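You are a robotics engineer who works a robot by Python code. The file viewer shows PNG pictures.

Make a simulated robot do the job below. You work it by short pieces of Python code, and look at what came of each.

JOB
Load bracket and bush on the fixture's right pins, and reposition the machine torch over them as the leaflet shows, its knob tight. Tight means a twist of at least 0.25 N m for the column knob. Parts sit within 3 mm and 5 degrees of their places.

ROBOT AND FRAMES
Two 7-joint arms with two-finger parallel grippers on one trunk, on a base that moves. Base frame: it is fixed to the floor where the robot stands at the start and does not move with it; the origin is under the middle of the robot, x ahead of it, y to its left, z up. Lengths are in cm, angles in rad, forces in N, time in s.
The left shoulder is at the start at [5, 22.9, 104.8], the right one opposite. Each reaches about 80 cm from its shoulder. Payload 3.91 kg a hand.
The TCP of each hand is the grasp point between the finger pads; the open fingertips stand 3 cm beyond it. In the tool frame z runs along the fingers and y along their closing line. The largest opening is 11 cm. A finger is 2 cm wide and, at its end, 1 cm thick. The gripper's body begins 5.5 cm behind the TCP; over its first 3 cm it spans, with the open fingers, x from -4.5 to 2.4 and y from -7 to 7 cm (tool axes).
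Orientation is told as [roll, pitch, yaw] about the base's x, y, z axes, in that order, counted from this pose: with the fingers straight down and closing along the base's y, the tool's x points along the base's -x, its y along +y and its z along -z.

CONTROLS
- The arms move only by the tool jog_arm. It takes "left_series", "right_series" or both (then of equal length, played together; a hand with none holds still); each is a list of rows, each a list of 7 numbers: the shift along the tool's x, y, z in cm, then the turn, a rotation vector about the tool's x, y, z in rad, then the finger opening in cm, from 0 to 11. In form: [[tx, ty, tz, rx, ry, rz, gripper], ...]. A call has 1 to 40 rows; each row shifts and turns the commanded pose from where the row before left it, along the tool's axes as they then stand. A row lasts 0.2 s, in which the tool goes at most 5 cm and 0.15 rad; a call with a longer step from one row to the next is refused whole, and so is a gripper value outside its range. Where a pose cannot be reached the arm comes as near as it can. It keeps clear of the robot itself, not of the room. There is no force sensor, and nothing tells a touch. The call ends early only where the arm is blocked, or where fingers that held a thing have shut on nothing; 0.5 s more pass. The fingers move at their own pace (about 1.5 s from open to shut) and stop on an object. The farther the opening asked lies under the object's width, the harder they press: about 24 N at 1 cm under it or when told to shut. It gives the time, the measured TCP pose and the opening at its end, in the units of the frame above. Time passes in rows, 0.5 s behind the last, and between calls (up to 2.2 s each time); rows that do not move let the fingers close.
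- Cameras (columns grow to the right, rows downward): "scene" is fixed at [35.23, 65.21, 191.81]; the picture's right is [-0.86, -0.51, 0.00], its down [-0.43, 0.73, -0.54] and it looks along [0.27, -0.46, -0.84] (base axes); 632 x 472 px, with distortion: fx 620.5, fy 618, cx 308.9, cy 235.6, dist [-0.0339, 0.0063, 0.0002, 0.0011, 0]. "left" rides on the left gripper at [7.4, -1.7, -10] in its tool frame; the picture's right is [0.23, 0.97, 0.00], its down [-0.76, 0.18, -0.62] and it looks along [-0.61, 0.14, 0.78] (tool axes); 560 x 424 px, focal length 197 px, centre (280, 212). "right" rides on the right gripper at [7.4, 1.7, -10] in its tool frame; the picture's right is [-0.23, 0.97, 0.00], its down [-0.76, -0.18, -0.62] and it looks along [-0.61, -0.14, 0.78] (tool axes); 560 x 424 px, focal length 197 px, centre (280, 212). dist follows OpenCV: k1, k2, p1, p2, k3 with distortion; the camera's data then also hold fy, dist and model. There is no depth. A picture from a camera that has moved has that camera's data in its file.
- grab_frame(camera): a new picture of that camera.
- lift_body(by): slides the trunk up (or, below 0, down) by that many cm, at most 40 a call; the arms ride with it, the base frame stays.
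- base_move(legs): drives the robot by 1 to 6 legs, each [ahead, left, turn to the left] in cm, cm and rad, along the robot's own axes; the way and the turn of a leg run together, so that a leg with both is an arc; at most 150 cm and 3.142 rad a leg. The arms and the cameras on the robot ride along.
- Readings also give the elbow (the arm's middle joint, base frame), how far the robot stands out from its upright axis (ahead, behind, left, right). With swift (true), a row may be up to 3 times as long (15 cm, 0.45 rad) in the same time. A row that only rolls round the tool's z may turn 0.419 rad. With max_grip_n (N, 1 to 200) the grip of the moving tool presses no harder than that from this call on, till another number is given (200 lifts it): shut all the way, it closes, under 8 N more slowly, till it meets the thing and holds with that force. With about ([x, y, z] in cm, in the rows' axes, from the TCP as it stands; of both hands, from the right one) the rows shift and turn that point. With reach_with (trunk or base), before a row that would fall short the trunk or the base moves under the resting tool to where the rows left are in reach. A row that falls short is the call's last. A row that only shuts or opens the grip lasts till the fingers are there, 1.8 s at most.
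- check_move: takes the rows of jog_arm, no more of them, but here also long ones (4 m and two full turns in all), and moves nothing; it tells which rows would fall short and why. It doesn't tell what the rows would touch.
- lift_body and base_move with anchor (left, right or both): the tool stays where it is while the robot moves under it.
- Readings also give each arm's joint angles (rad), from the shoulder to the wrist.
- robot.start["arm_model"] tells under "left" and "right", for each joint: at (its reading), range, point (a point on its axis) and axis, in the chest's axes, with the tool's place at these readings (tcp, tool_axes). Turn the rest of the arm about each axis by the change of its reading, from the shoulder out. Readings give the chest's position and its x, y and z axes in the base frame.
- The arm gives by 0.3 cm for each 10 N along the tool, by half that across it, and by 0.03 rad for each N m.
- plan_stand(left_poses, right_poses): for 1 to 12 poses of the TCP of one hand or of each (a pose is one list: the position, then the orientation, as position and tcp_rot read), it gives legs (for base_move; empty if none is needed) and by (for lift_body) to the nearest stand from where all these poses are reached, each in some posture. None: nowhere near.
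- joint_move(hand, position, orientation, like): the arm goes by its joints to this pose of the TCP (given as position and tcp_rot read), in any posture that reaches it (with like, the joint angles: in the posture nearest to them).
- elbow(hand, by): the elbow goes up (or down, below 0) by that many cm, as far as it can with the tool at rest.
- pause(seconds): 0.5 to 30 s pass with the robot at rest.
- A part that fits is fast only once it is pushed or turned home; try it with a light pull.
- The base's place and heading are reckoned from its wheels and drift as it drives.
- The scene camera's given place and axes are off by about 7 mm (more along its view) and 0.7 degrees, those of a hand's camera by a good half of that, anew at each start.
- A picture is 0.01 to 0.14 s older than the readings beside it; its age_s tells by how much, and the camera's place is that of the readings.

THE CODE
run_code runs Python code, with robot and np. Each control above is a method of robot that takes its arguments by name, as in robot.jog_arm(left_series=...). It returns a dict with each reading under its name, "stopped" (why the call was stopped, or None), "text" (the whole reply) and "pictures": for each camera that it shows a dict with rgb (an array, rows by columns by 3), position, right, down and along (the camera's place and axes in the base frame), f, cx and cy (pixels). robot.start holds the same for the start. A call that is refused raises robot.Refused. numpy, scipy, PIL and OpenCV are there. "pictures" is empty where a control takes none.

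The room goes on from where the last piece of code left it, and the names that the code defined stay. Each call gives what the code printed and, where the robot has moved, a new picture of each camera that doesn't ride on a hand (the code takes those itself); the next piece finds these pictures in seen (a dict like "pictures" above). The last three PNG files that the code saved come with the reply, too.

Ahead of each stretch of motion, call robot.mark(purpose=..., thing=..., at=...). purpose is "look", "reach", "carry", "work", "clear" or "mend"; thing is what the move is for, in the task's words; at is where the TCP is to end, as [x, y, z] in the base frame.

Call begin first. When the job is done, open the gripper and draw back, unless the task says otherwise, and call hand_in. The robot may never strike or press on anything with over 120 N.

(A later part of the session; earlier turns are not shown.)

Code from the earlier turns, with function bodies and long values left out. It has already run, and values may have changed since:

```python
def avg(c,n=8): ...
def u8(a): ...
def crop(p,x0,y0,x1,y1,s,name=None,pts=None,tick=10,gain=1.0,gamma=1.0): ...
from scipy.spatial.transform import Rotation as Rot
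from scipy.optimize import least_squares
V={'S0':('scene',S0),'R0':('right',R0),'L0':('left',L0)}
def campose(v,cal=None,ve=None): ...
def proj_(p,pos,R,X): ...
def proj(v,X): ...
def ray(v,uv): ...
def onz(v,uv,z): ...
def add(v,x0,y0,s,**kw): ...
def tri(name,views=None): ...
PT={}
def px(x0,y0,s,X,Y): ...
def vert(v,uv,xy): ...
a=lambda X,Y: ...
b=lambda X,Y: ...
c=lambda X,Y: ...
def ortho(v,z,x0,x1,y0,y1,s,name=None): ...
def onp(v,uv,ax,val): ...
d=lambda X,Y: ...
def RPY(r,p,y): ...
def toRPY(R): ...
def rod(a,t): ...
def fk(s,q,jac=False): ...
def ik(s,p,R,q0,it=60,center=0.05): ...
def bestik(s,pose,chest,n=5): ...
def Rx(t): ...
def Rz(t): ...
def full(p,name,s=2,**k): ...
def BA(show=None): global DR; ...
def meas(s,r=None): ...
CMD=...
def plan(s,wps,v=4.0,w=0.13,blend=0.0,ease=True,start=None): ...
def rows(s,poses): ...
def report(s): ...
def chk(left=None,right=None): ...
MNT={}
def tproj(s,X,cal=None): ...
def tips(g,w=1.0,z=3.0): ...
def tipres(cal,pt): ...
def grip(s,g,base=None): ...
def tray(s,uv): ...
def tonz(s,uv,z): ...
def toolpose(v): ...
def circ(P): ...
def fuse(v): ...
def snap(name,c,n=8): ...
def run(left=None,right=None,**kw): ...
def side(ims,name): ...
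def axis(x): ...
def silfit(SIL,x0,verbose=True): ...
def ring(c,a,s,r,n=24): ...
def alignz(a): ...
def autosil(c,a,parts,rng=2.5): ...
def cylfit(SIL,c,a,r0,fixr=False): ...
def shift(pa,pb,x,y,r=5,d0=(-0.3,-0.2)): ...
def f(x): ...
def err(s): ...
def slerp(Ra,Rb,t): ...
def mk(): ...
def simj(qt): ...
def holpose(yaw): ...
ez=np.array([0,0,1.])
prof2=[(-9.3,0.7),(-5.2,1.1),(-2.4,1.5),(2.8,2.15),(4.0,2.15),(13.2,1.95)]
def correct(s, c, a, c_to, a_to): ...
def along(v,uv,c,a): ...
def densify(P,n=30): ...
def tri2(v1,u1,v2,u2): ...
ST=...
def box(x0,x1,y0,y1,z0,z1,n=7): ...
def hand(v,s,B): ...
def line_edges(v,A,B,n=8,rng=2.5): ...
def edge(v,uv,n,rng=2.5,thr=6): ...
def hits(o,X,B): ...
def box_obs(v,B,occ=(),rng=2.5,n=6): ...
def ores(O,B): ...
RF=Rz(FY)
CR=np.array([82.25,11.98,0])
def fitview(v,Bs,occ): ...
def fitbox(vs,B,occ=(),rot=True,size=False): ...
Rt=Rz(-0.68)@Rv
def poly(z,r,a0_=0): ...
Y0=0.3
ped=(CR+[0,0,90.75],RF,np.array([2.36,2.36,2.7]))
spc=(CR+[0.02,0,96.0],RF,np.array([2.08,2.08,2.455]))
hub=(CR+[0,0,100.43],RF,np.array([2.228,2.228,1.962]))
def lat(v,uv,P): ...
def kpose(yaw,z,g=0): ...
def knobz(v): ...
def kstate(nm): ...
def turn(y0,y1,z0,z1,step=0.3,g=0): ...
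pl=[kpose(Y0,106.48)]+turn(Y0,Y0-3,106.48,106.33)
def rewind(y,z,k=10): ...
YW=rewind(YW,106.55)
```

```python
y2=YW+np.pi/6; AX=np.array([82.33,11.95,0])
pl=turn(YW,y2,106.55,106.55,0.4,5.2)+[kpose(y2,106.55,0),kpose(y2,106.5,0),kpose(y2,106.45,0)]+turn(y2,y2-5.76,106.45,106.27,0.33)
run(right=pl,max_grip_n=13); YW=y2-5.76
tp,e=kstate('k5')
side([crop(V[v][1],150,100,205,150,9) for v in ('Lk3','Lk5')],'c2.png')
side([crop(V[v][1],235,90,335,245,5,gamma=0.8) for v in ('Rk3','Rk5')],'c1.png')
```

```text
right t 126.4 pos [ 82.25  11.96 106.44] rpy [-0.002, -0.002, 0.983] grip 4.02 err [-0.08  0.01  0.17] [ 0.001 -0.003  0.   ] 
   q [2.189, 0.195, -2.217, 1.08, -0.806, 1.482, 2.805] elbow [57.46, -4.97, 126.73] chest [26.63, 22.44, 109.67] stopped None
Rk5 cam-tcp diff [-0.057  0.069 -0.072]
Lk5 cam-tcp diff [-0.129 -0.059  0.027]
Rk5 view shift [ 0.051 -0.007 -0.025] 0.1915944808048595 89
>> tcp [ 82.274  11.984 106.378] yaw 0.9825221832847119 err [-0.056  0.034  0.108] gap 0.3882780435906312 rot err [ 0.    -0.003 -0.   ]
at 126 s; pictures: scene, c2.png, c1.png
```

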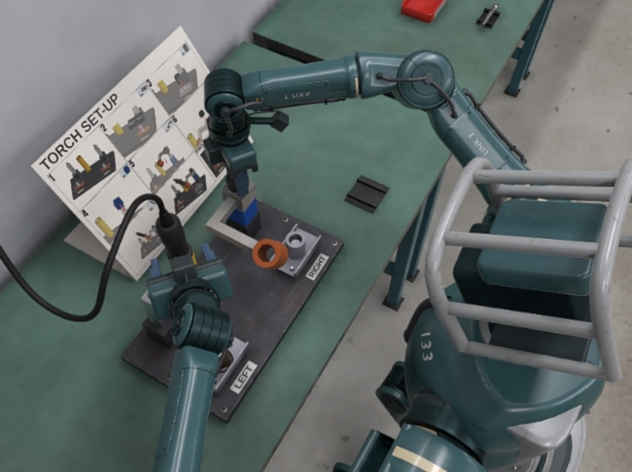

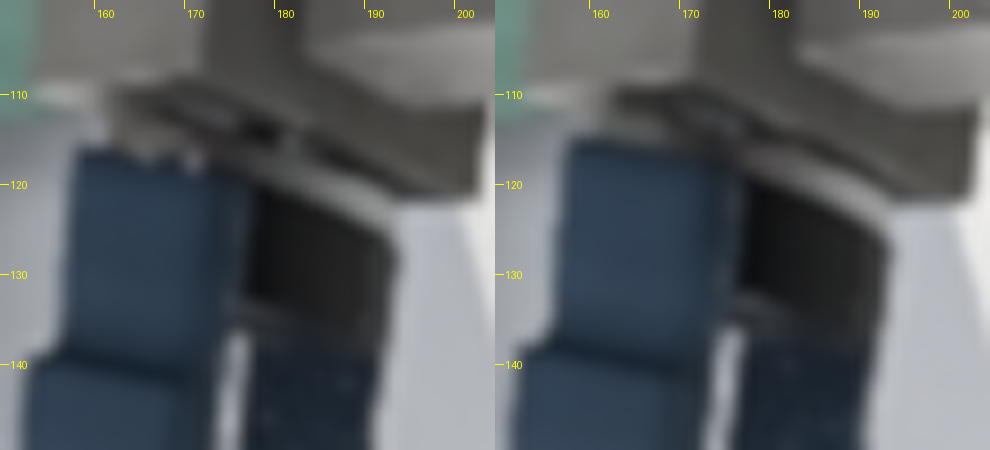

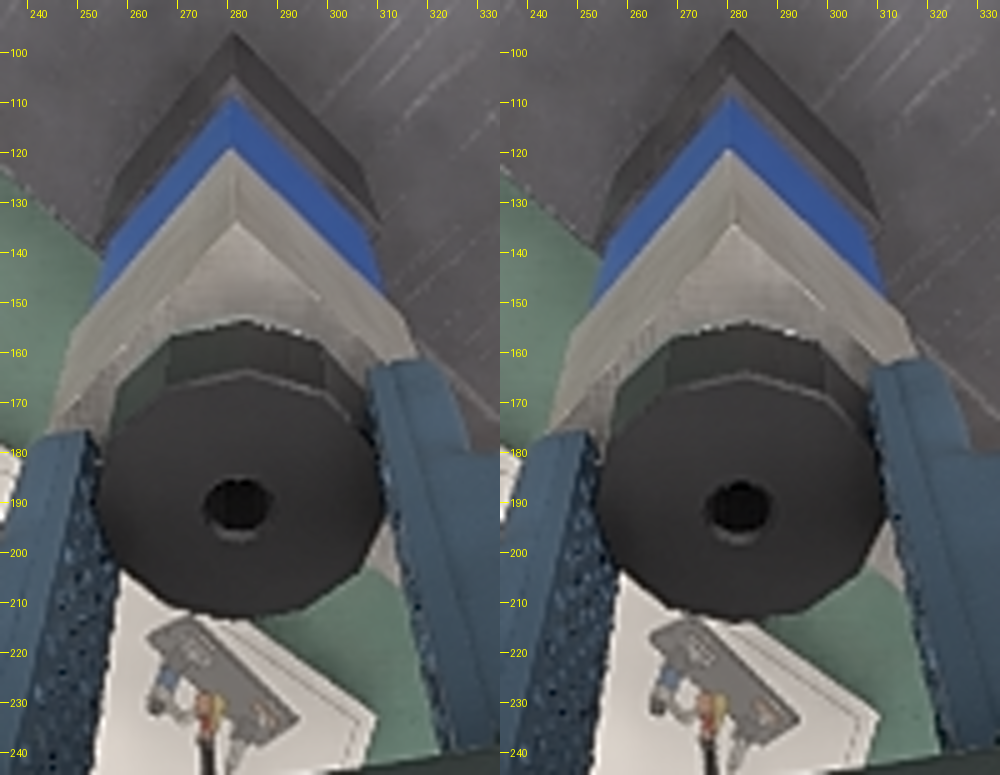

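```python
def yawerr(): return Rot.from_matrix(meas('right')[1]@CMD['right'][1].T).as_rotvec()[2]
ZK=106.48
def stroke(parts=3):
    global YW,ZK
    YW=rewind(YW,ZK,11); pre_=[kpose(YW,ZK,0)]*2+[kpose(YW,ZK-0.05,0)]
    for i in range(parts):
        dy=5.76/parts; dz=0.115/parts
        ok=run(right=pre_+turn(YW,YW-dy,ZK-0.05,ZK-0.05-dz,0.33)); pre_=[]; YW-=dy; ZK-=dz
        if not ok or yawerr()>0.008 or ST['right_grip_width']>4.05: return True
    return False
t_=stroke(2); print(t_)
tp,e=kstate('k6')
side([crop(V[v][1],150,100,205,150,9) for v in ('Lk3','Lk5','Lk6')],'c2.png')
side([crop(V[v][1],235,90,335,245,5,gamma=0.8) for v in ('Rk5','Rk6')],'c1.png')
```

```text
right t 130.6 pos [ 82.29  11.96 106.42] rpy [0.001, -0.004, 0.466] grip 5.21 err [-0.04  0.01 -0.06] [ 0.003 -0.003  0.007] 
   q [1.894, 0.3, -1.618, 1.082, -1.319, 1.752, -2.81] elbow [60.27, -7.69, 119.71] chest [26.73, 22.35, 109.77] stopped None
right t 134.3 pos [ 82.21  12.05 106.24] rpy [0.001, -0.003, -2.428] grip 4.03 err [-0.12   0.1   -0.133] [-0.003  0.002 -0.007] 
   q [2.007, 0.274, -1.843, 1.072, -1.134, 1.653, 0.04] elbow [59.67, -7.07, 122.0] chest [26.69, 22.34, 109.73] stopped None
right t 136.7 pos [ 82.22  12.02 106.18] rpy [0.001, 0.002, 0.984] grip 4.03 err [-0.11   0.07  -0.135] [-0.001  0.002  0.002] 
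   q [2.178, 0.197, -2.206, 1.079, -0.819, 1.485, 2.806] elbow [57.64, -5.08, 126.51] chest [26.71, 22.45, 109.88] stopped None
False
Rk6 cam-tcp diff [-0.049  0.037  0.084]
Lk6 cam-tcp diff [-0.129 -0.069  0.027]
Rk6 view shift [ 0.139 -0.007 -0.052] 0.1995277916564716 90
>> tcp [ 82.331  12.039 106.172] yaw 0.9846867819938236 err [ 0.001  0.089 -0.143] gap 0.1819982897694672 rot err [-0.001  0.002  0.002]
at 137 s; pictures: scene, c2.png, c1.png
```

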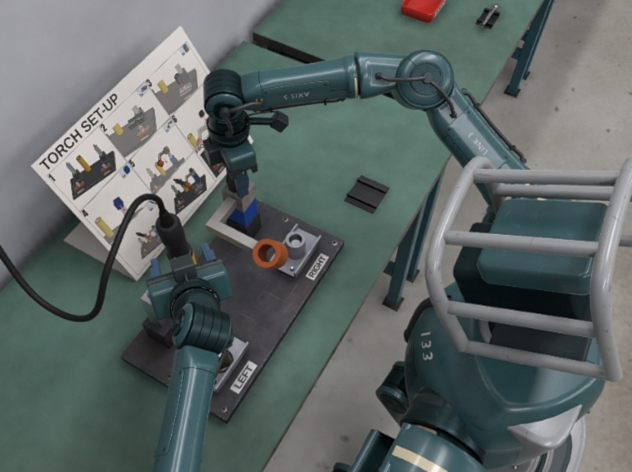

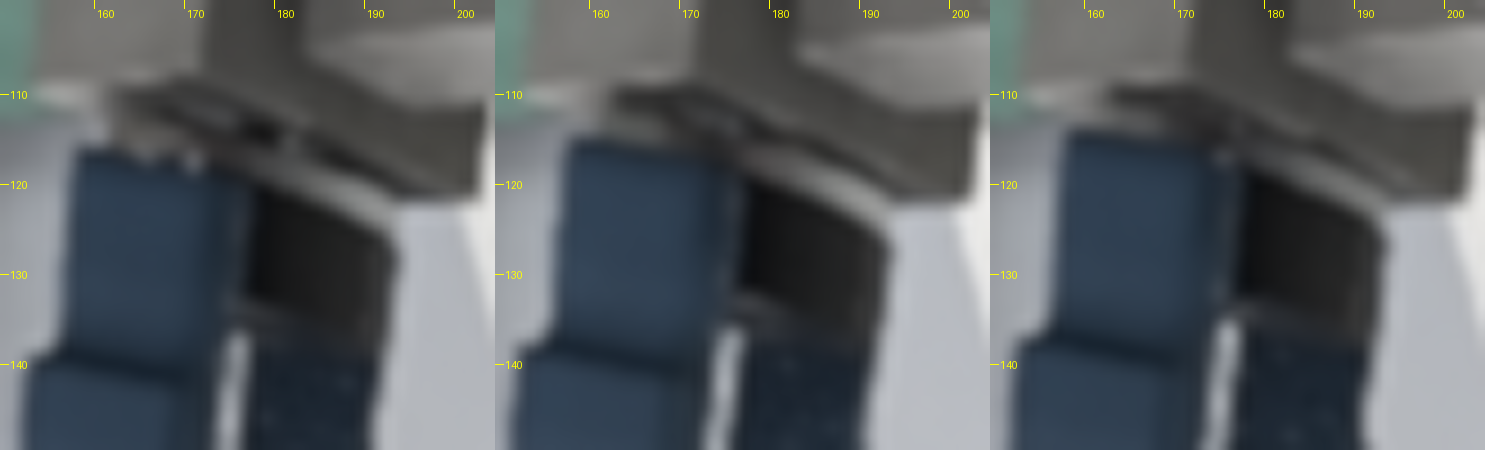

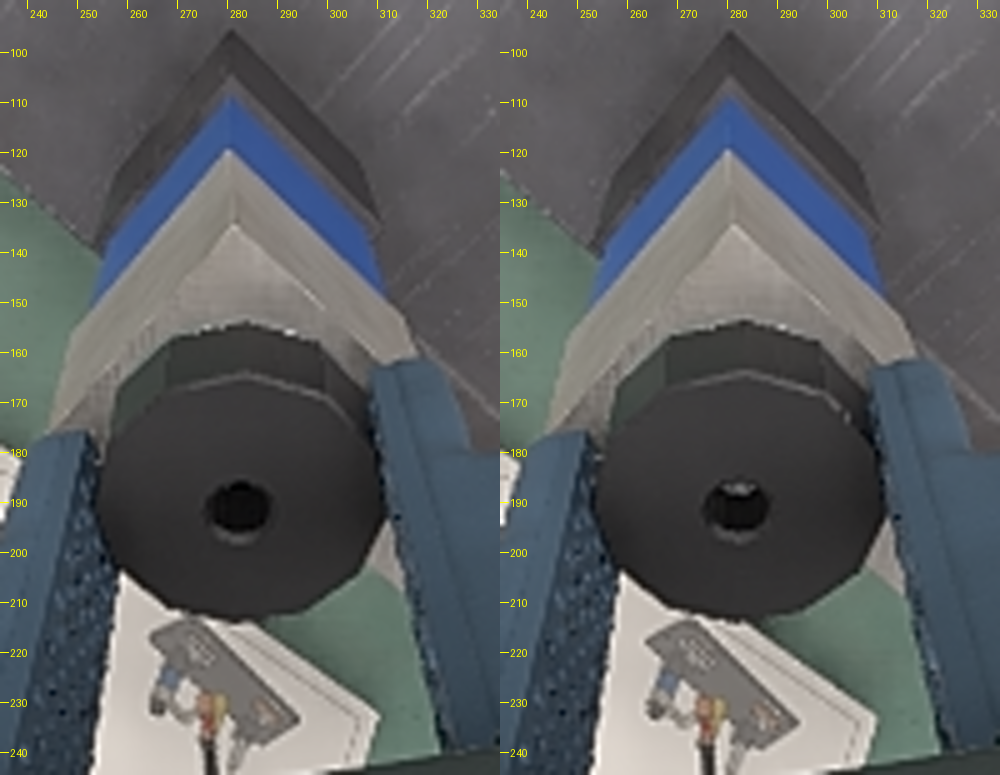

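```python
ZK=106.3
t_=stroke(4); print(t_,YW)
tp,e=kstate('k7')
side([crop(V[v][1],150,100,205,150,9) for v in ('Lk5','Lk6','Lk7')],'c2.png')
side([crop(V[v][1],235,90,335,245,5,gamma=0.8) for v in ('Rk6','Rk7')],'c1.png')
```

```text
right t 140.9 pos [ 82.28  11.95 106.14] rpy [0.003, -0.002, 0.463] grip 5.24 err [-0.05  0.   -0.16] [ 0.004 -0.     0.004] 
   q [1.895, 0.298, -1.628, 1.082, -1.312, 1.749, -2.81] elbow [60.3, -7.9, 119.39] chest [26.72, 22.43, 109.74] stopped None
right t 143.8 pos [ 82.27  11.95 106.12] rpy [0.001, -0.001, -0.984] grip 4.03 err [-0.06   0.    -0.101] [-0.    -0.001 -0.003] 
   q [1.95, 0.293, -1.731, 1.082, -1.229, 1.698, -1.377] elbow [59.72, -7.63, 120.64] chest [26.63, 22.44, 109.68] stopped None
right t 145.3 pos [ 82.24  11.95 106.09] rpy [0.003, -0.002, -2.425] grip 4.03 err [-0.09   0.    -0.102] [-0.004 -0.    -0.004] 
   q [2.009, 0.279, -1.852, 1.084, -1.131, 1.641, 0.04] elbow [59.4, -7.05, 122.07] chest [26.67, 22.42, 109.83] stopped None
right t 146.9 pos [ 82.23  12.05 106.1 ] rpy [0.0, 0.001, 2.425] grip 4.03 err [-0.1    0.1   -0.064] [-0.001 -0.001  0.003] 
   q [2.084, 0.253, -2.005, 1.084, -1.0, 1.567, 1.435] elbow [58.51, -6.45, 123.8] chest [26.62, 22.4, 109.84] stopped None
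right t 148.4 pos [ 82.26  12.05 106.07] rpy [-0.001, 0.0, 0.982] grip 4.03 err [-0.07   0.1   -0.065] [-0.001 -0.001  0.   ] 
   q [2.182, 0.197, -2.211, 1.082, -0.812, 1.478, 2.806] elbow [57.58, -4.95, 126.52] chest [26.69, 22.41, 109.76] stopped None
False -5.301240405256137
Rk7 cam-tcp diff [ 0.079 -0.108  0.032]
Lk7 cam-tcp diff [-0.129 -0.059  0.017]
Rk7 view shift [ 0.032  0.038 -0.127] 0.2020329714348941 93
>> tcp [ 82.318  12.047 105.959] yaw 0.9820771363526644 err [-0.012  0.097 -0.176] gap -0.03136211817272283 rot err [0.001 0.    0.   ]
at 148 s; pictures: scene, c2.png, c1.png
```

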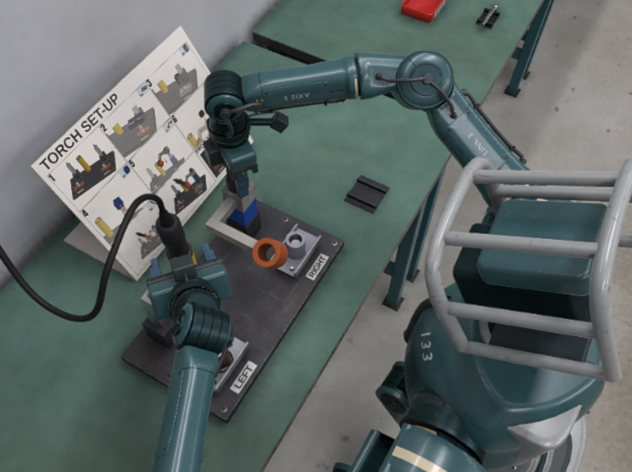

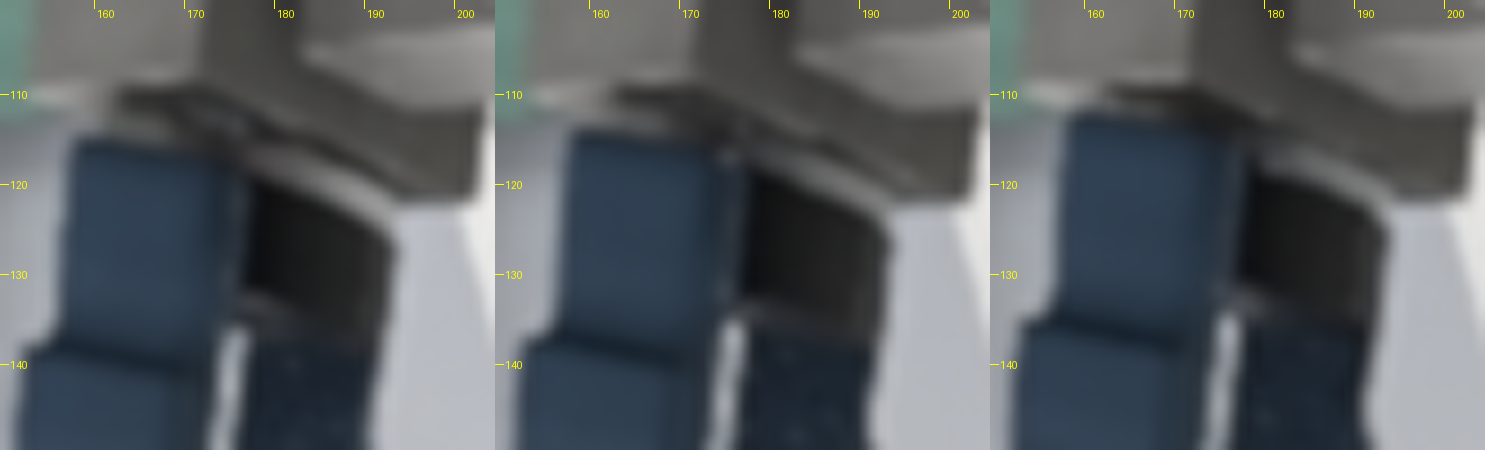

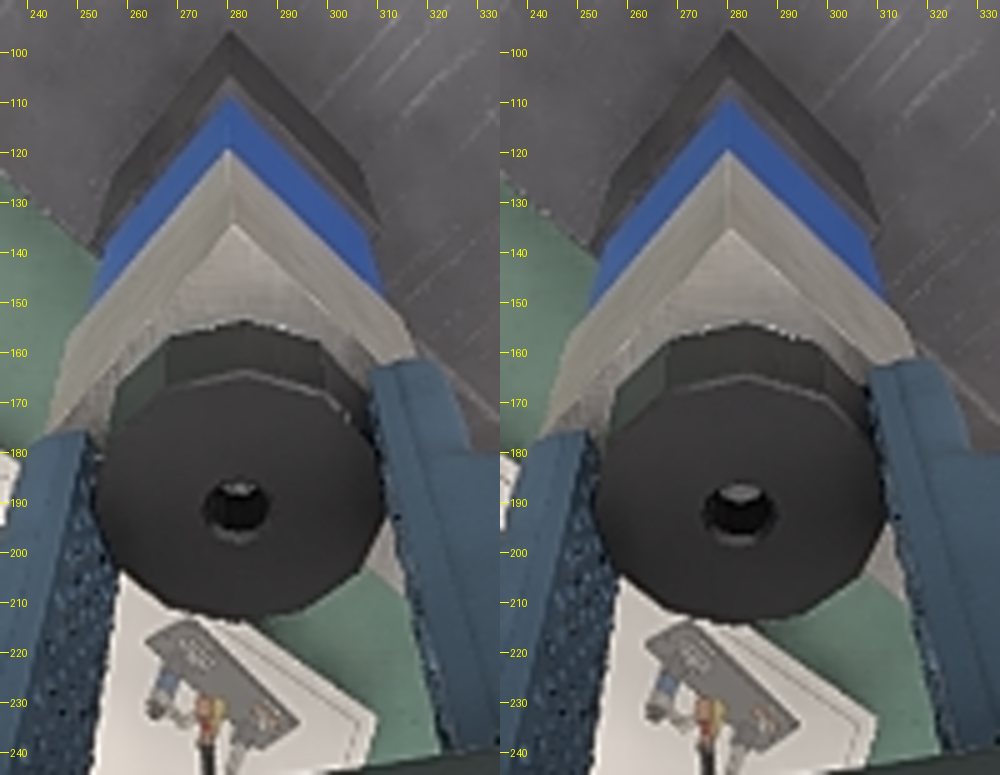

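```python
ZK=106.2
t_=stroke(6); print(t_,YW)
tp,e=kstate('k8')
side([crop(V[v][1],150,100,205,150,9) for v in ('Lk6','Lk7','Lk8')],'c2.png')
side([crop(V[v][1],235,90,335,245,5,gamma=0.8) for v in ('Rk7','Rk8')],'c1.png')
```

```text
right t 152.6 pos [ 82.17  11.91 106.04] rpy [0.001, 0.002, 0.466] grip 5.23 err [-0.16 -0.04 -0.16] [0.    0.002 0.008] 
   q [1.88, 0.302, -1.604, 1.087, -1.335, 1.759, -2.806] elbow [60.51, -8.04, 118.94] chest [26.71, 22.4, 109.8] stopped None
right t 155.0 pos [ 82.28  11.97 105.96] rpy [-0.001, -0.001, -0.503] grip 4.0 err [-0.05   0.02  -0.171] [-0.001 -0.    -0.001] 
   q [1.915, 0.298, -1.672, 1.086, -1.279, 1.726, -1.847] elbow [60.28, -7.81, 119.73] chest [26.69, 22.4, 109.8] stopped None
right t 156.2 pos [ 82.3   11.99 105.94] rpy [0.001, 0.0, -1.465] grip 4.0 err [-0.03   0.04  -0.172] [ 0.    -0.001 -0.003] 
   q [1.962, 0.291, -1.763, 1.086, -1.204, 1.679, -0.899] elbow [59.64, -7.77, 121.01] chest [26.69, 22.41, 109.8] stopped None
right t 157.3 pos [ 82.36  12.01 106.04] rpy [0.0, 0.002, -2.409] grip 4.12 err [ 0.03   0.06  -0.053] [ 0.001 -0.001  0.013] 
   q [1.995, 0.284, -1.827, 1.087, -1.154, 1.648, 0.031] elbow [59.52, -7.29, 121.59] chest [26.7, 22.4, 109.8] stopped None
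True -2.42165387367485
Rk8 cam-tcp diff [-0.085 -0.181 -0.095]
Lk8 cam-tcp diff [-0.129 -0.069  0.017]
Rk8 view shift [-0.098  0.101 -0.055] 0.23993730089266455 88
>> tcp [ 82.226  12.011 105.937] yaw -2.4083574401957137 err [-0.104  0.061 -0.156] gap -0.05328850154633358 rot err [ 0.001 -0.002  0.013]
at 157 s; pictures: scene, c2.png, c1.png
```

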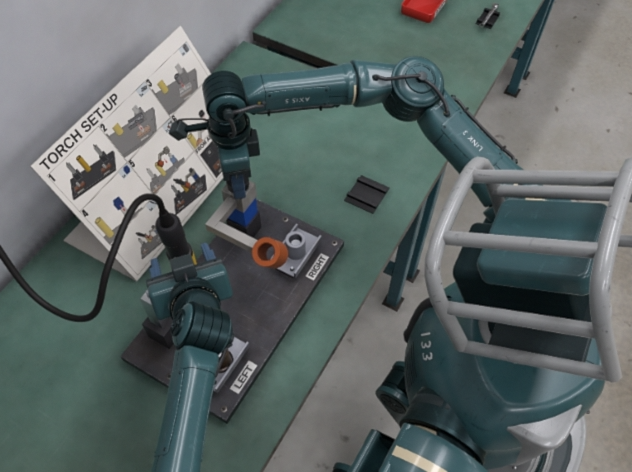

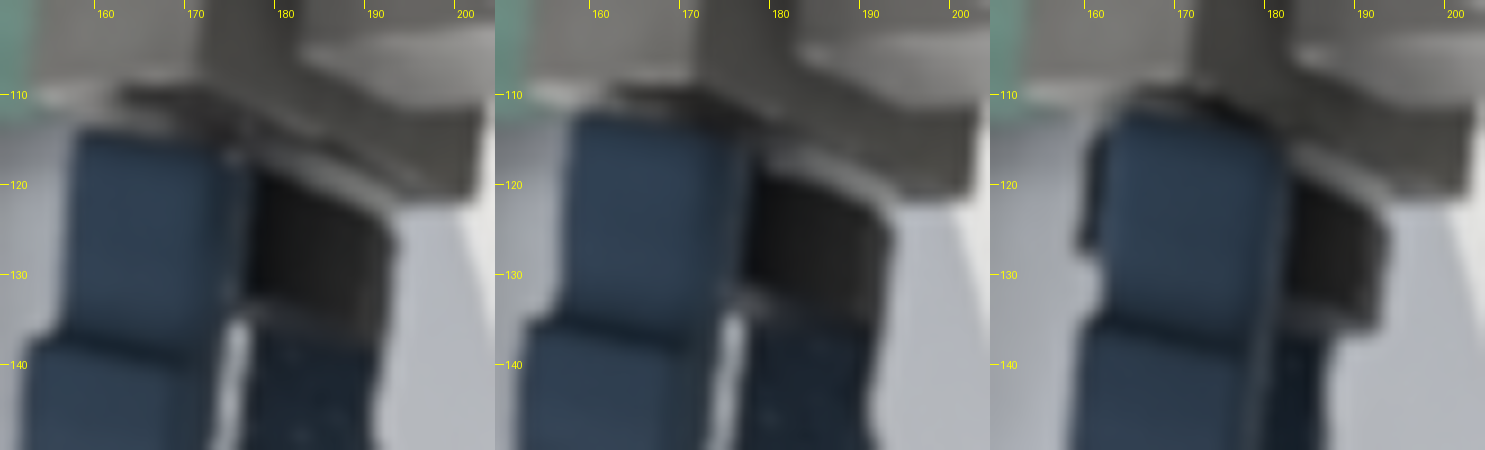

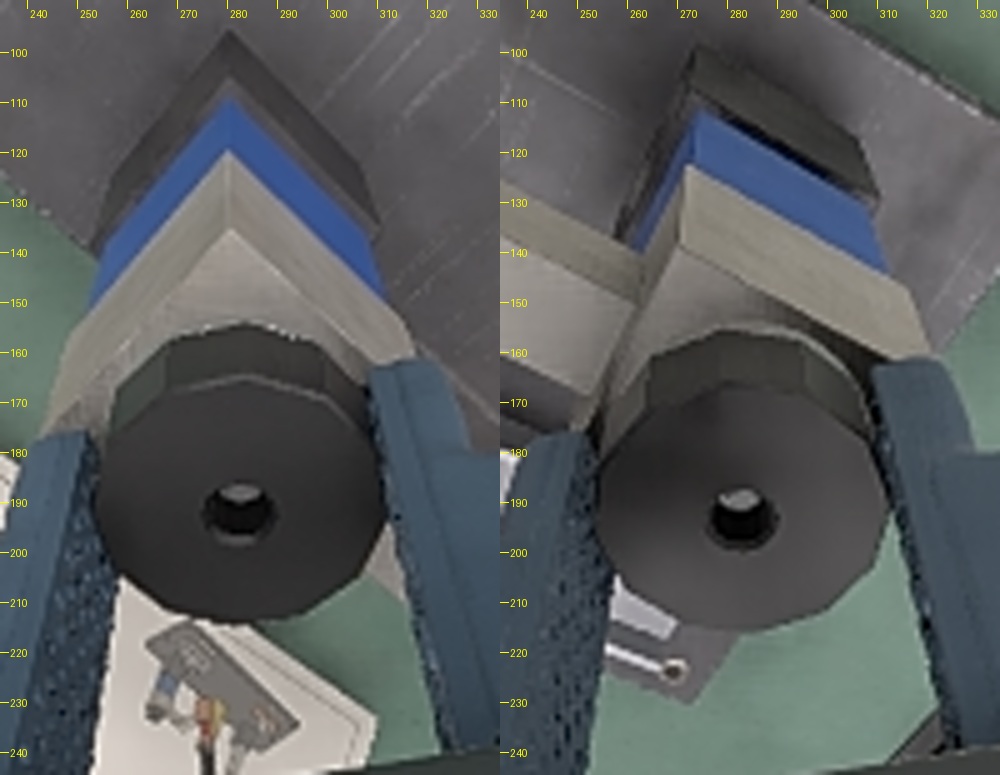

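```python
y_before=yawerr(); q_before=np.array(ST['right_joint angles'])
p,R,g=CMD['right']
robot.mark(purpose='clear',thing='column knob',at=p.tolist())
run(right=[(p,R,6.0)],max_grip_n=200)
print(y_before,yawerr(),np.array(ST['right_joint angles'])-q_before)
tp,e=kstate('k9')
side([crop(V[v][1],235,90,335,245,6,gamma=0.8) for v in ('Rk8','Rk9')],'c1.png')
```

```text
right t 157.8 pos [ 82.34  12.   106.01] rpy [0.001, -0.001, -2.417] grip 6.02 err [ 0.01   0.05  -0.083] [-0.001  0.     0.005] 
   q [1.995, 0.284, -1.827, 1.087, -1.154, 1.648, 0.04] elbow [59.58, -7.24, 122.02] chest [26.7, 22.4, 109.8] stopped None
0.012653869456869438 0.004654372899203939 [0.    0.    0.    0.    0.    0.    0.009]
Rk9 cam-tcp diff [-0.17  -0.095 -0.044]
Lk9 cam-tcp diff [-0.129 -0.069  0.027]
Rk9 view shift [-0.076  0.026 -0.244] 0.21768030674644315 97
>> tcp [ 82.183  11.993 105.736] yaw -2.4170236050202933 err [-0.147  0.043 -0.356] gap -0.25379987598708453 rot err [ 0.    -0.     0.005]
at 158 s; pictures: scene, c1.png
```

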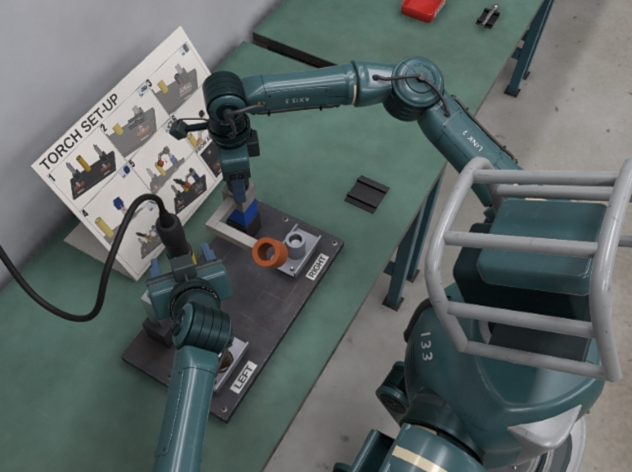

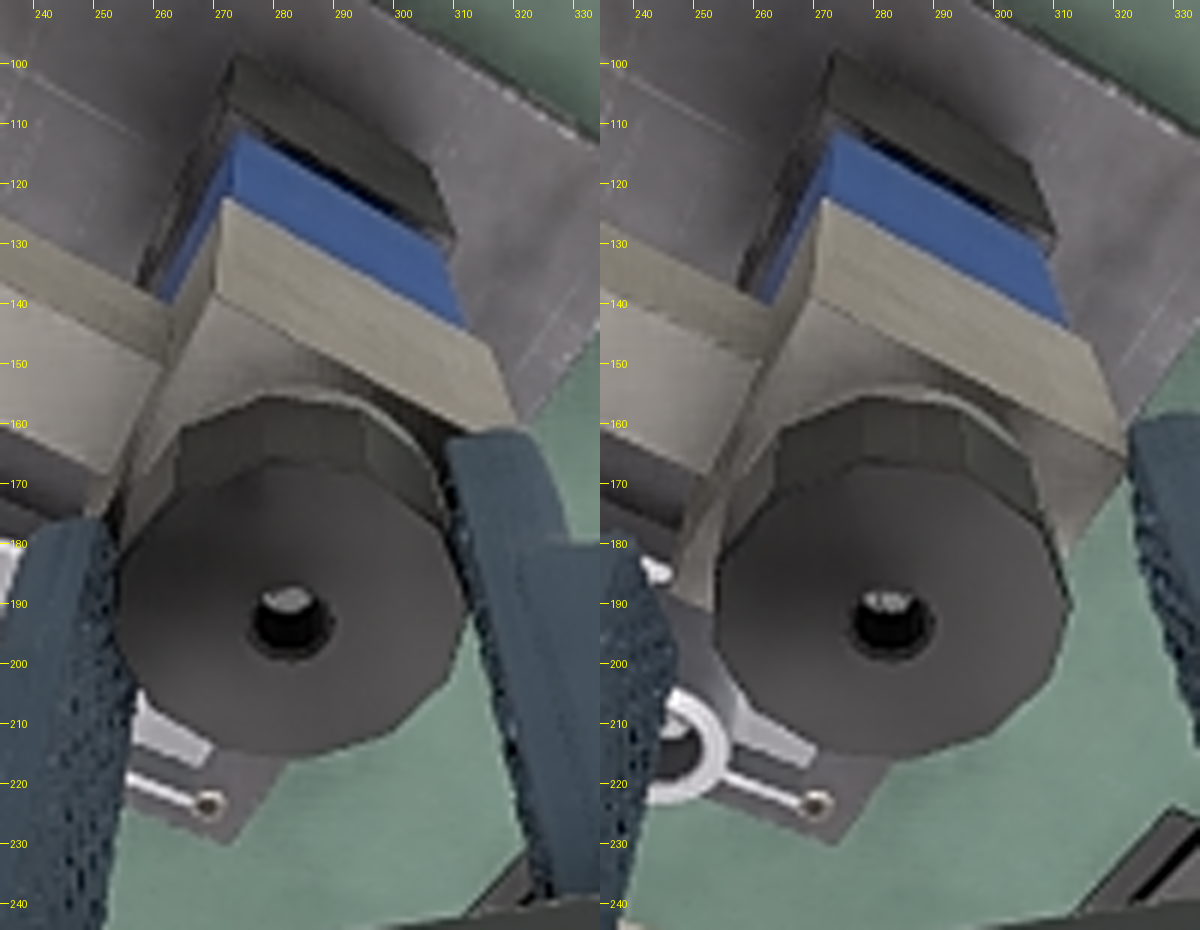

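```python
def phase(us,x0=235,y0=90,s=6,z=1.3):
    X=np.array([tonz('right',px(x0,y0,s,*u),z) for u in us]); cc,rr=circ(X); return np.angle(np.mean(np.exp(12j*np.arctan2(X[:,1]-cc[1],X[:,0]-cc[0]))))/12,cc,2*rr
ph=phase([(263,463),(363,467),(440,527),(471,607),(452,680),(392,735),(305,762),(215,752),(148,705),(114,630),(123,562),(175,495)]); print(ph)
# flats face the fingers when a corner lies at pi/12 in the tool frame; turning the hand clockwise by d lowers the phase by d
d_=(ph[0]-np.pi/12)%(np.pi/6); print(d_)
ZK=106.12
robot.mark(purpose='work',thing='column knob',at=kpose(YW,ZK)[0].tolist())
y2=YW-d_
run(right=turn(YW,y2,ZK,ZK,0.3,5.2)+[kpose(y2,ZK,0)]*2,max_grip_n=20); YW=y2; y0_=yawerr()
snap('Rk10','right')
run(right=turn(YW,YW-0.18,ZK,ZK,0.06)); YW-=0.18; print(y0_,yawerr())
snap('Rk11','right')
side([crop(V[v][1],235,90,335,245,6,gamma=0.8) for v in ('Rk10','Rk11')],'c1.png')
```

```text
(np.float64(0.11573652277421607), array([-0.065,  0.028]), np.float64(4.162505085840717))
0.3775359105733655
right t 159.9 pos [ 82.34  11.99 106.06] rpy [0.002, 0.001, -2.799] grip 4.01 err [ 0.01  0.04 -0.06] [-0.002 -0.002  0.   ] 
   q [2.023, 0.276, -1.887, 1.089, -1.105, 1.618, 0.41] elbow [59.32, -7.18, 122.6] chest [26.68, 22.5, 109.88] stopped None
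Rk10 cam-tcp diff [-0.129 -0.044 -0.131]
right t 161.2 pos [ 82.29  11.98 105.95] rpy [-0.001, -0.001, -2.961] grip 4.09 err [-0.04  0.03 -0.17] [0.001 0.001 0.018] 
   q [2.03, 0.276, -1.901, 1.091, -1.093, 1.613, 0.569] elbow [59.02, -6.95, 122.84] chest [26.68, 22.5, 109.88] stopped None
0.00018878416913864024 0.01818928121655198
Rk11 cam-tcp diff [-0.049 -0.145  0.019]
at 161 s; pictures: scene, c1.png
```

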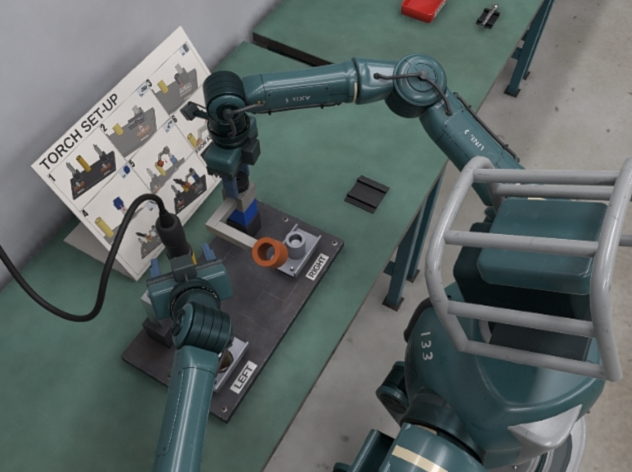

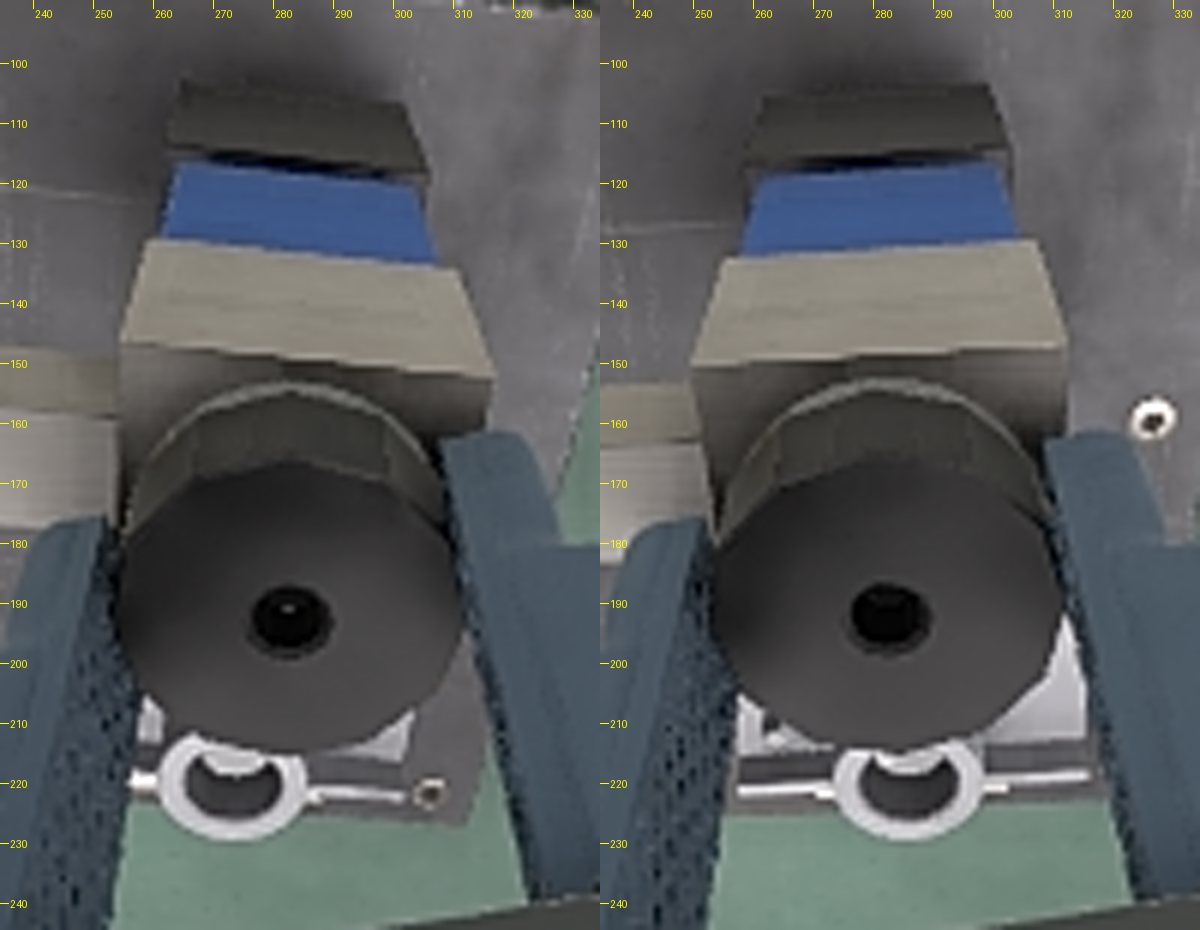

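```python
cT=np.array([70.1,19.75,100.2]); aT=np.array([0,0.5,0.866])
Xs=np.array([cT+s*aT for s in (-9,-2.3,2.8,8,16,22)])
for p,rpy in [([77,5,113],(0,0,-3.0)),([74,4,113],(0,0,-3.3)),([74,3,112],(0,-0.3,-3.7)),([72,2,110],(0,-0.45,-4.1)),([72,3,109],(0,-0.5,-4.4))]:
    R=RPY(*rpy); print(p,rpy,np.round(tproj('right',(Xs-p)@R)).tolist(),np.linalg.norm(Xs[2]-p-R@MNT['right'][0]))
    chk(right=[(CMD['right'][0]+6*ez,CMD['right'][1],6),(np.array(p,float),R,6)])
```

```text
[77, 5, 113] (0, 0, -3.0) [[225.0, 168.0], [194.0, 188.0], [164.0, 207.0], [124.0, 233.0], [33.0, 291.0], [-80.0, 364.0]] 30.122899056655253
2 rows: every row is in reach
[74, 4, 113] (0, 0, -3.3) [[229.0, 169.0], [202.0, 194.0], [177.0, 218.0], [145.0, 248.0], [78.0, 311.0], [4.0, 380.0]] 30.58891809025407
2 rows: every row is in reach
[74, 3, 112] (0, -0.3, -3.7) [[238.0, 152.0], [223.0, 189.0], [211.0, 219.0], [198.0, 251.0], [176.0, 307.0], [158.0, 353.0]] 32.151556846334955
2 rows: every row is in reach
[72, 2, 110] (0, -0.45, -4.1) [[249.0, 148.0], [245.0, 189.0], [241.0, 220.0], [238.0, 252.0], [233.0, 300.0], [229.0, 335.0]] 32.710088963694
2 rows: every row is in reach
[72, 3, 109] (0, -0.5, -4.4) [[273.0, 141.0], [275.0, 185.0], [276.0, 217.0], [278.0, 248.0], [280.0, 294.0], [281.0, 326.0]] 31.854082372569597
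2 rows: every row is in reach
at 161 s; pictures: scene
```

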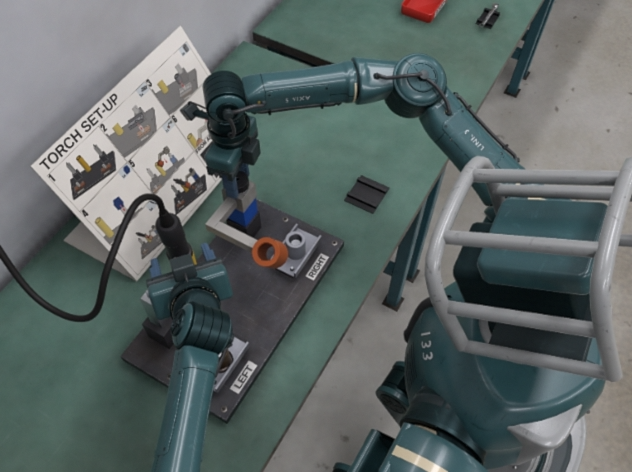

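```python
p,R,g=CMD['right']
pw=np.array([72,4,110.]); Rw2=RPY(0,-0.85,-4.4)
print(np.round(tproj('right',(Xs-pw)@Rw2)).tolist())
pl=[(p,R,6.5)]+plan('right',[(p+5*ez,R,7),(pw,Rw2,9)],v=3,w=0.135,blend=0.5,start=(p,R,6.5))
r=chk(right=pl)
ch=np.array(ST['chest position']); q,e,mg,el=ik('right',pw-ch,Rw2,ST['right_joint angles']); print(q,e,mg,el+ch)
if 'every row' in r['text']:
    robot.mark(purpose='clear',thing='column knob',at=pw.tolist())
    run(right=pl,max_grip_n=200)
    R34=snap('R34','right'); L26=snap('L26','left'); S14=snap('S14','scene',16)
    full(R34,'c1.png',pts=proj('R34',[PT[k] for k in PT if k[:2] not in('br','fl','hu','el','sp')]))
    crop(S14,195,160,325,290,8,'c2.png')
```

```text
[[259.0, 76.0], [264.0, 133.0], [268.0, 168.0], [271.0, 199.0], [275.0, 239.0], [277.0, 265.0]]
17 rows: every row is in reach
[ 1.958  0.925 -1.733  1.5   -0.534  1.487  1.867] 2.2213488030652453e-14 0.5204577866886266 [ 50.531 -23.972 117.215]
right t 165.5 pos [ 71.97   4.   109.79] rpy [-0.001, -0.848, 1.882] grip 8.94 err [-0.03  0.   -0.21] [-0.002 -0.001 -0.002] 
   q [2.072, 0.906, -1.906, 1.504, -0.45, 1.447, 1.803] elbow [50.2, -23.6, 119.39] chest [26.6, 22.41, 109.78] stopped None
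R34 cam-tcp diff [-0.08  -0.107  0.091]
L26 cam-tcp diff [-0.111 -0.038  0.018]
at 165 s; pictures: scene, c1.png, c2.png
```

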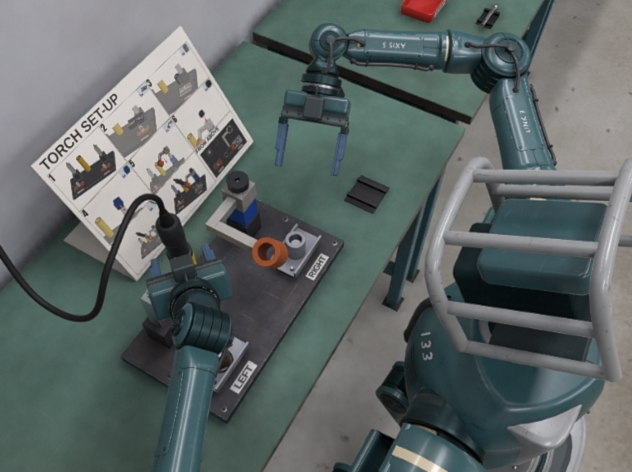

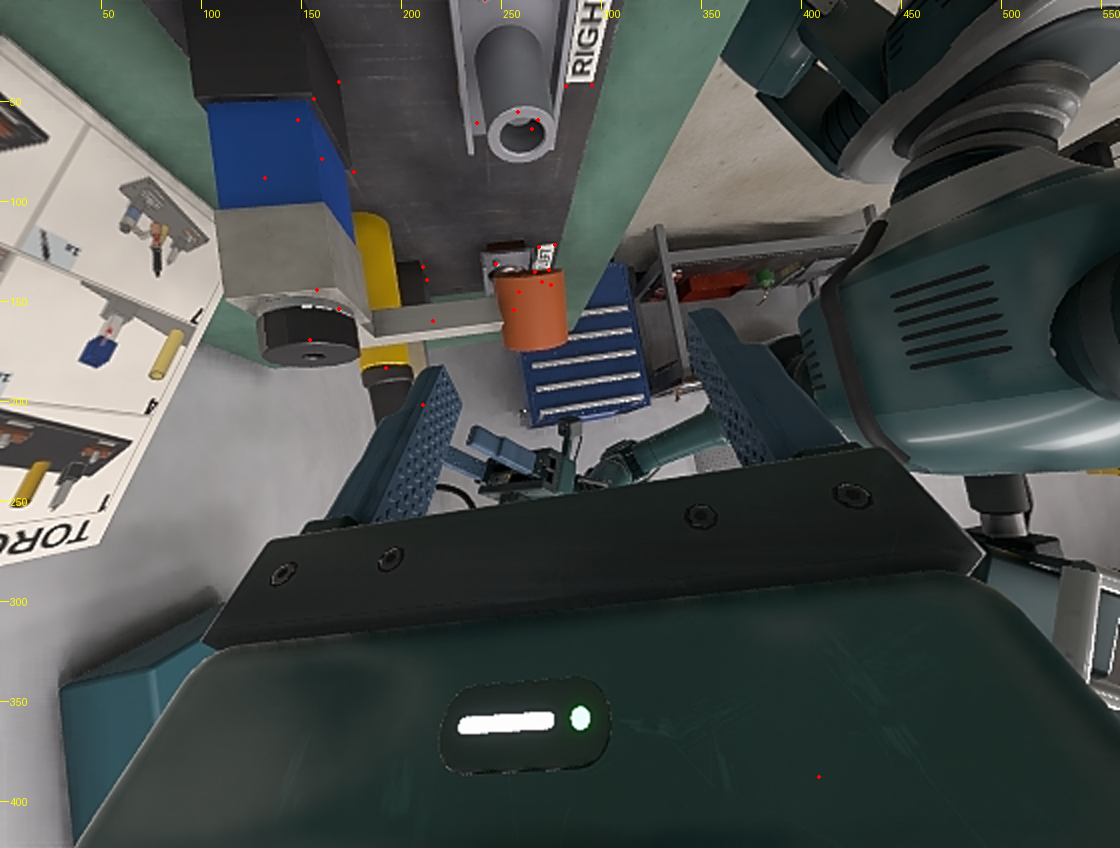

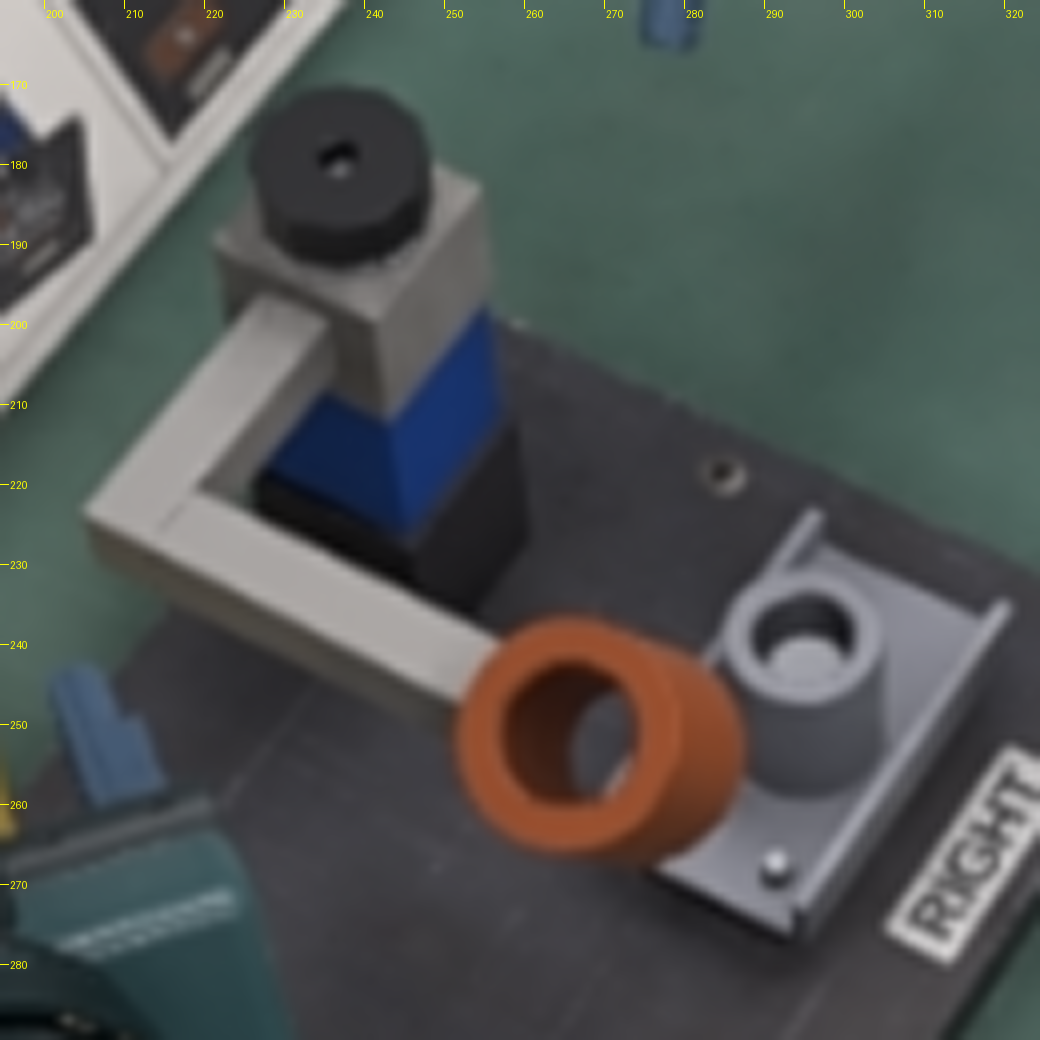

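```python
knobB=(CR+[0,0,103.5],RF,np.array([1.9,1.9,1.1]))
fitview('R34',[ped,spc,hub],[knobB]); fitview('S14',[ped,spc,hub],[knobB])
beam=(CR+RF@[-4.6,8.5,100.55],RF,np.array([5.5,0.9,0.9])); beam2=(CR+RF@[0,5.8,100.55],RF,np.array([0.9,3.6,0.9]))
fitview('L26',[ped,spc,hub],[knobB,beam,beam2])
hbN,_=fitbox(['R34','S14','L26'],hub,(knobB,beam,beam2))
bN,Ob=fitbox(['R34','S14','L26'],beam,(knobB,hub,beam2))
def ring_obs(v,c,a,s,r,rng=2.5,n=28):
    X=ring(c,a,s,r,n); U=proj(v,X); out=[]
    for i in range(n):
        t=U[(i+1)%n]-U[i-1]; t/=np.linalg.norm(t); e=edge(v,U[i],np.array([t[1],-t[0]]),rng)
        if e is not None: out.append((v,e))
    return out
cT=np.array([70.1,19.9,100.2]); aT=np.array([-0.005,0.5,0.866]); sT=2.7; rb=1.55
for it in range(3):
    SB=autosil(cT,aT,{'t':(-1.8,2.2,2.47,['R34','S14','L26'])},rng=3)['t']; RO=ring_obs('S14',cT,aT,sT,rb)+ring_obs('L26',cT,aT,sT,rb,4 if it==0 else 2.5)
    u=np.array([1.,0,0]); w=np.cross(aT,u)
    def mk(x): aa=aT+x[2]*u+x[3]*w; return cT+x[0]*u+x[1]*w,aa/np.linalg.norm(aa)
    def f(x):
        cc,aa=mk(x); r=[]
        for v,e in SB:
            o,d=ray(v,e); n=np.cross(d,aa); r.append(abs((o-cc)@n)/np.linalg.norm(n)-x[6])
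        for v,e in RO:
            o,d=ray(v,e); m=cc+x[4]*aa; X=o+d*((m-o)@aa)/(d@aa); r.append(np.linalg.norm(X-m)-x[5])
        return np.r_[np.array(r)/0.04,(aa-[-0.005,0.5,0.866])/0.01]
    s=least_squares(f,[0,0,0,0,sT,rb,2.47],loss='cauchy'); cT,aT=mk(s.x); sT,rb=s.x[4:6]
print(cT,aT,s.x[4:],np.median(np.abs(s.fun))*.04,'mouth',cT+sT*aT,'rel. column',RF.T@(cT+sT*aT-CR))
cg=np.array([83.0,28.5,101.29-2.8])
S_=autosil(cg,np.array([-0.01,0.02,1]),{'h1':(5.0,7.9,1.8,['L26','R19']),'h2':(9.0,12.5,1.95,['L26','R19','S9'])},rng=4.5)
c5,a5=cylfit(S_,cg,ez,[1.8,1.945],True)
S_=autosil(c5,a5,{'h1':(5.0,7.9,1.8,['L26']),'h2':(9.0,12.5,1.95,['L26'])},rng=2.5); cylfit(S_,cg,ez,[1.8,1.945],True)
side([crop(S14,245,230,295,275,9,pts=[e for v,e in SB+RO if v=='S14']),crop(L26,0,0,140,80,4,pts=[e for v,e in SB+RO if v=='L26']),crop(R34,240,125,295,185,8,pts=[e for v,e in SB if v=='R34'])],'c1.png')
```

```text
R34 view shift [ 0.048  0.241 -0.078] 0.14895728788634513 97
S14 view shift [-0.002 -0.042  0.008] 0.17605152332231538 86
L26 view shift [ 0.076 -0.     0.049] 0.18785702295296564 63
box [ 82.271  12.002 100.435] [ 0.005 -0.006  0.014] [2.228 2.228 1.962] 0.13958486900800846 99
box [ 77.631  20.389 100.58 ] [ 0.02  -0.     0.018] [5.5 0.9 0.9] 0.2618665447412292 79
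[ 70.226  19.832 100.239] [-0.009  0.5    0.866] [2.684 1.52  2.445] 0.018685000289173415 mouth [ 70.201  21.174 102.564] rel. column [-11.91    9.374 102.564]
axis [82.923 28.486 98.49 ] [-0.013  0.068  0.998] tilt 3.904908292279861 r [1.8   1.945] medres 0.026701282428094664 54
axis [83.321 28.302 98.49 ] [-0.04   0.074  0.996] tilt 4.252166846828319 r [1.8   1.945] medres 0.0067183736932839855 30
at 165 s; pictures: c1.png
```

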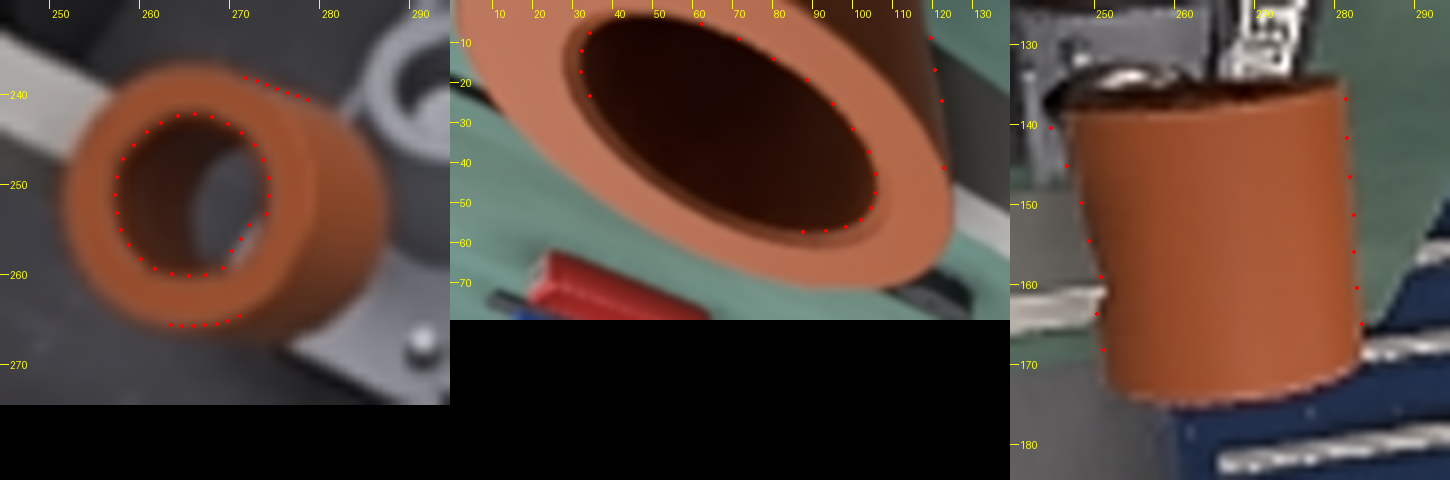

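```python
a5=np.array([-0.02,0.068,0.9975]); a5/=np.linalg.norm(a5); g5=np.array([82.93,28.87,105.1])
Rt5=alignz(a5)@Rt; eL=np.array([-0.05,0.08,-0.05]); GT=g5-0.6*Rt5[:,2]-eL
robot.mark(purpose='reach',thing='machine torch',at=GT.tolist())
run(left=grip('left',0,plan('left',[(GT-2.5*Rt5[:,2],Rt5,6.3),(GT,Rt5,5.8)],v=2.3,blend=0.4)))
L27=snap('L27','left'); R35=snap('R35','right')
cg=g5-6.6*a5
S_=autosil(cg,a5,{'h1':(4.6,5.3,1.8,['L27']),'h2':(9.0,10.5,1.95,['L27']),'c':(3.0,3.8,2.15,['L27'])},rng=3)
full(L27,'c1.png',pts=proj('L27',np.concatenate([ring(cg,a5,*u) for u in prof2])))
```

```text
left t 167.8 pos [ 82.61  29.21 105.45] rpy [-0.083, -1.101, -0.609] grip 3.66 err [0.04  0.074 0.031] [ 0.004  0.001 -0.002] 
   q [1.773, 0.798, -1.686, 1.911, -2.107, 0.593, -2.321] elbow [54.27, 66.4, 114.17] chest [26.59, 22.4, 109.78] stopped None
L27 cam-tcp diff [-0.147 -0.086 -0.099]
R35 cam-tcp diff [-0.104 -0.117  0.074]
at 168 s; pictures: scene, c1.png
```

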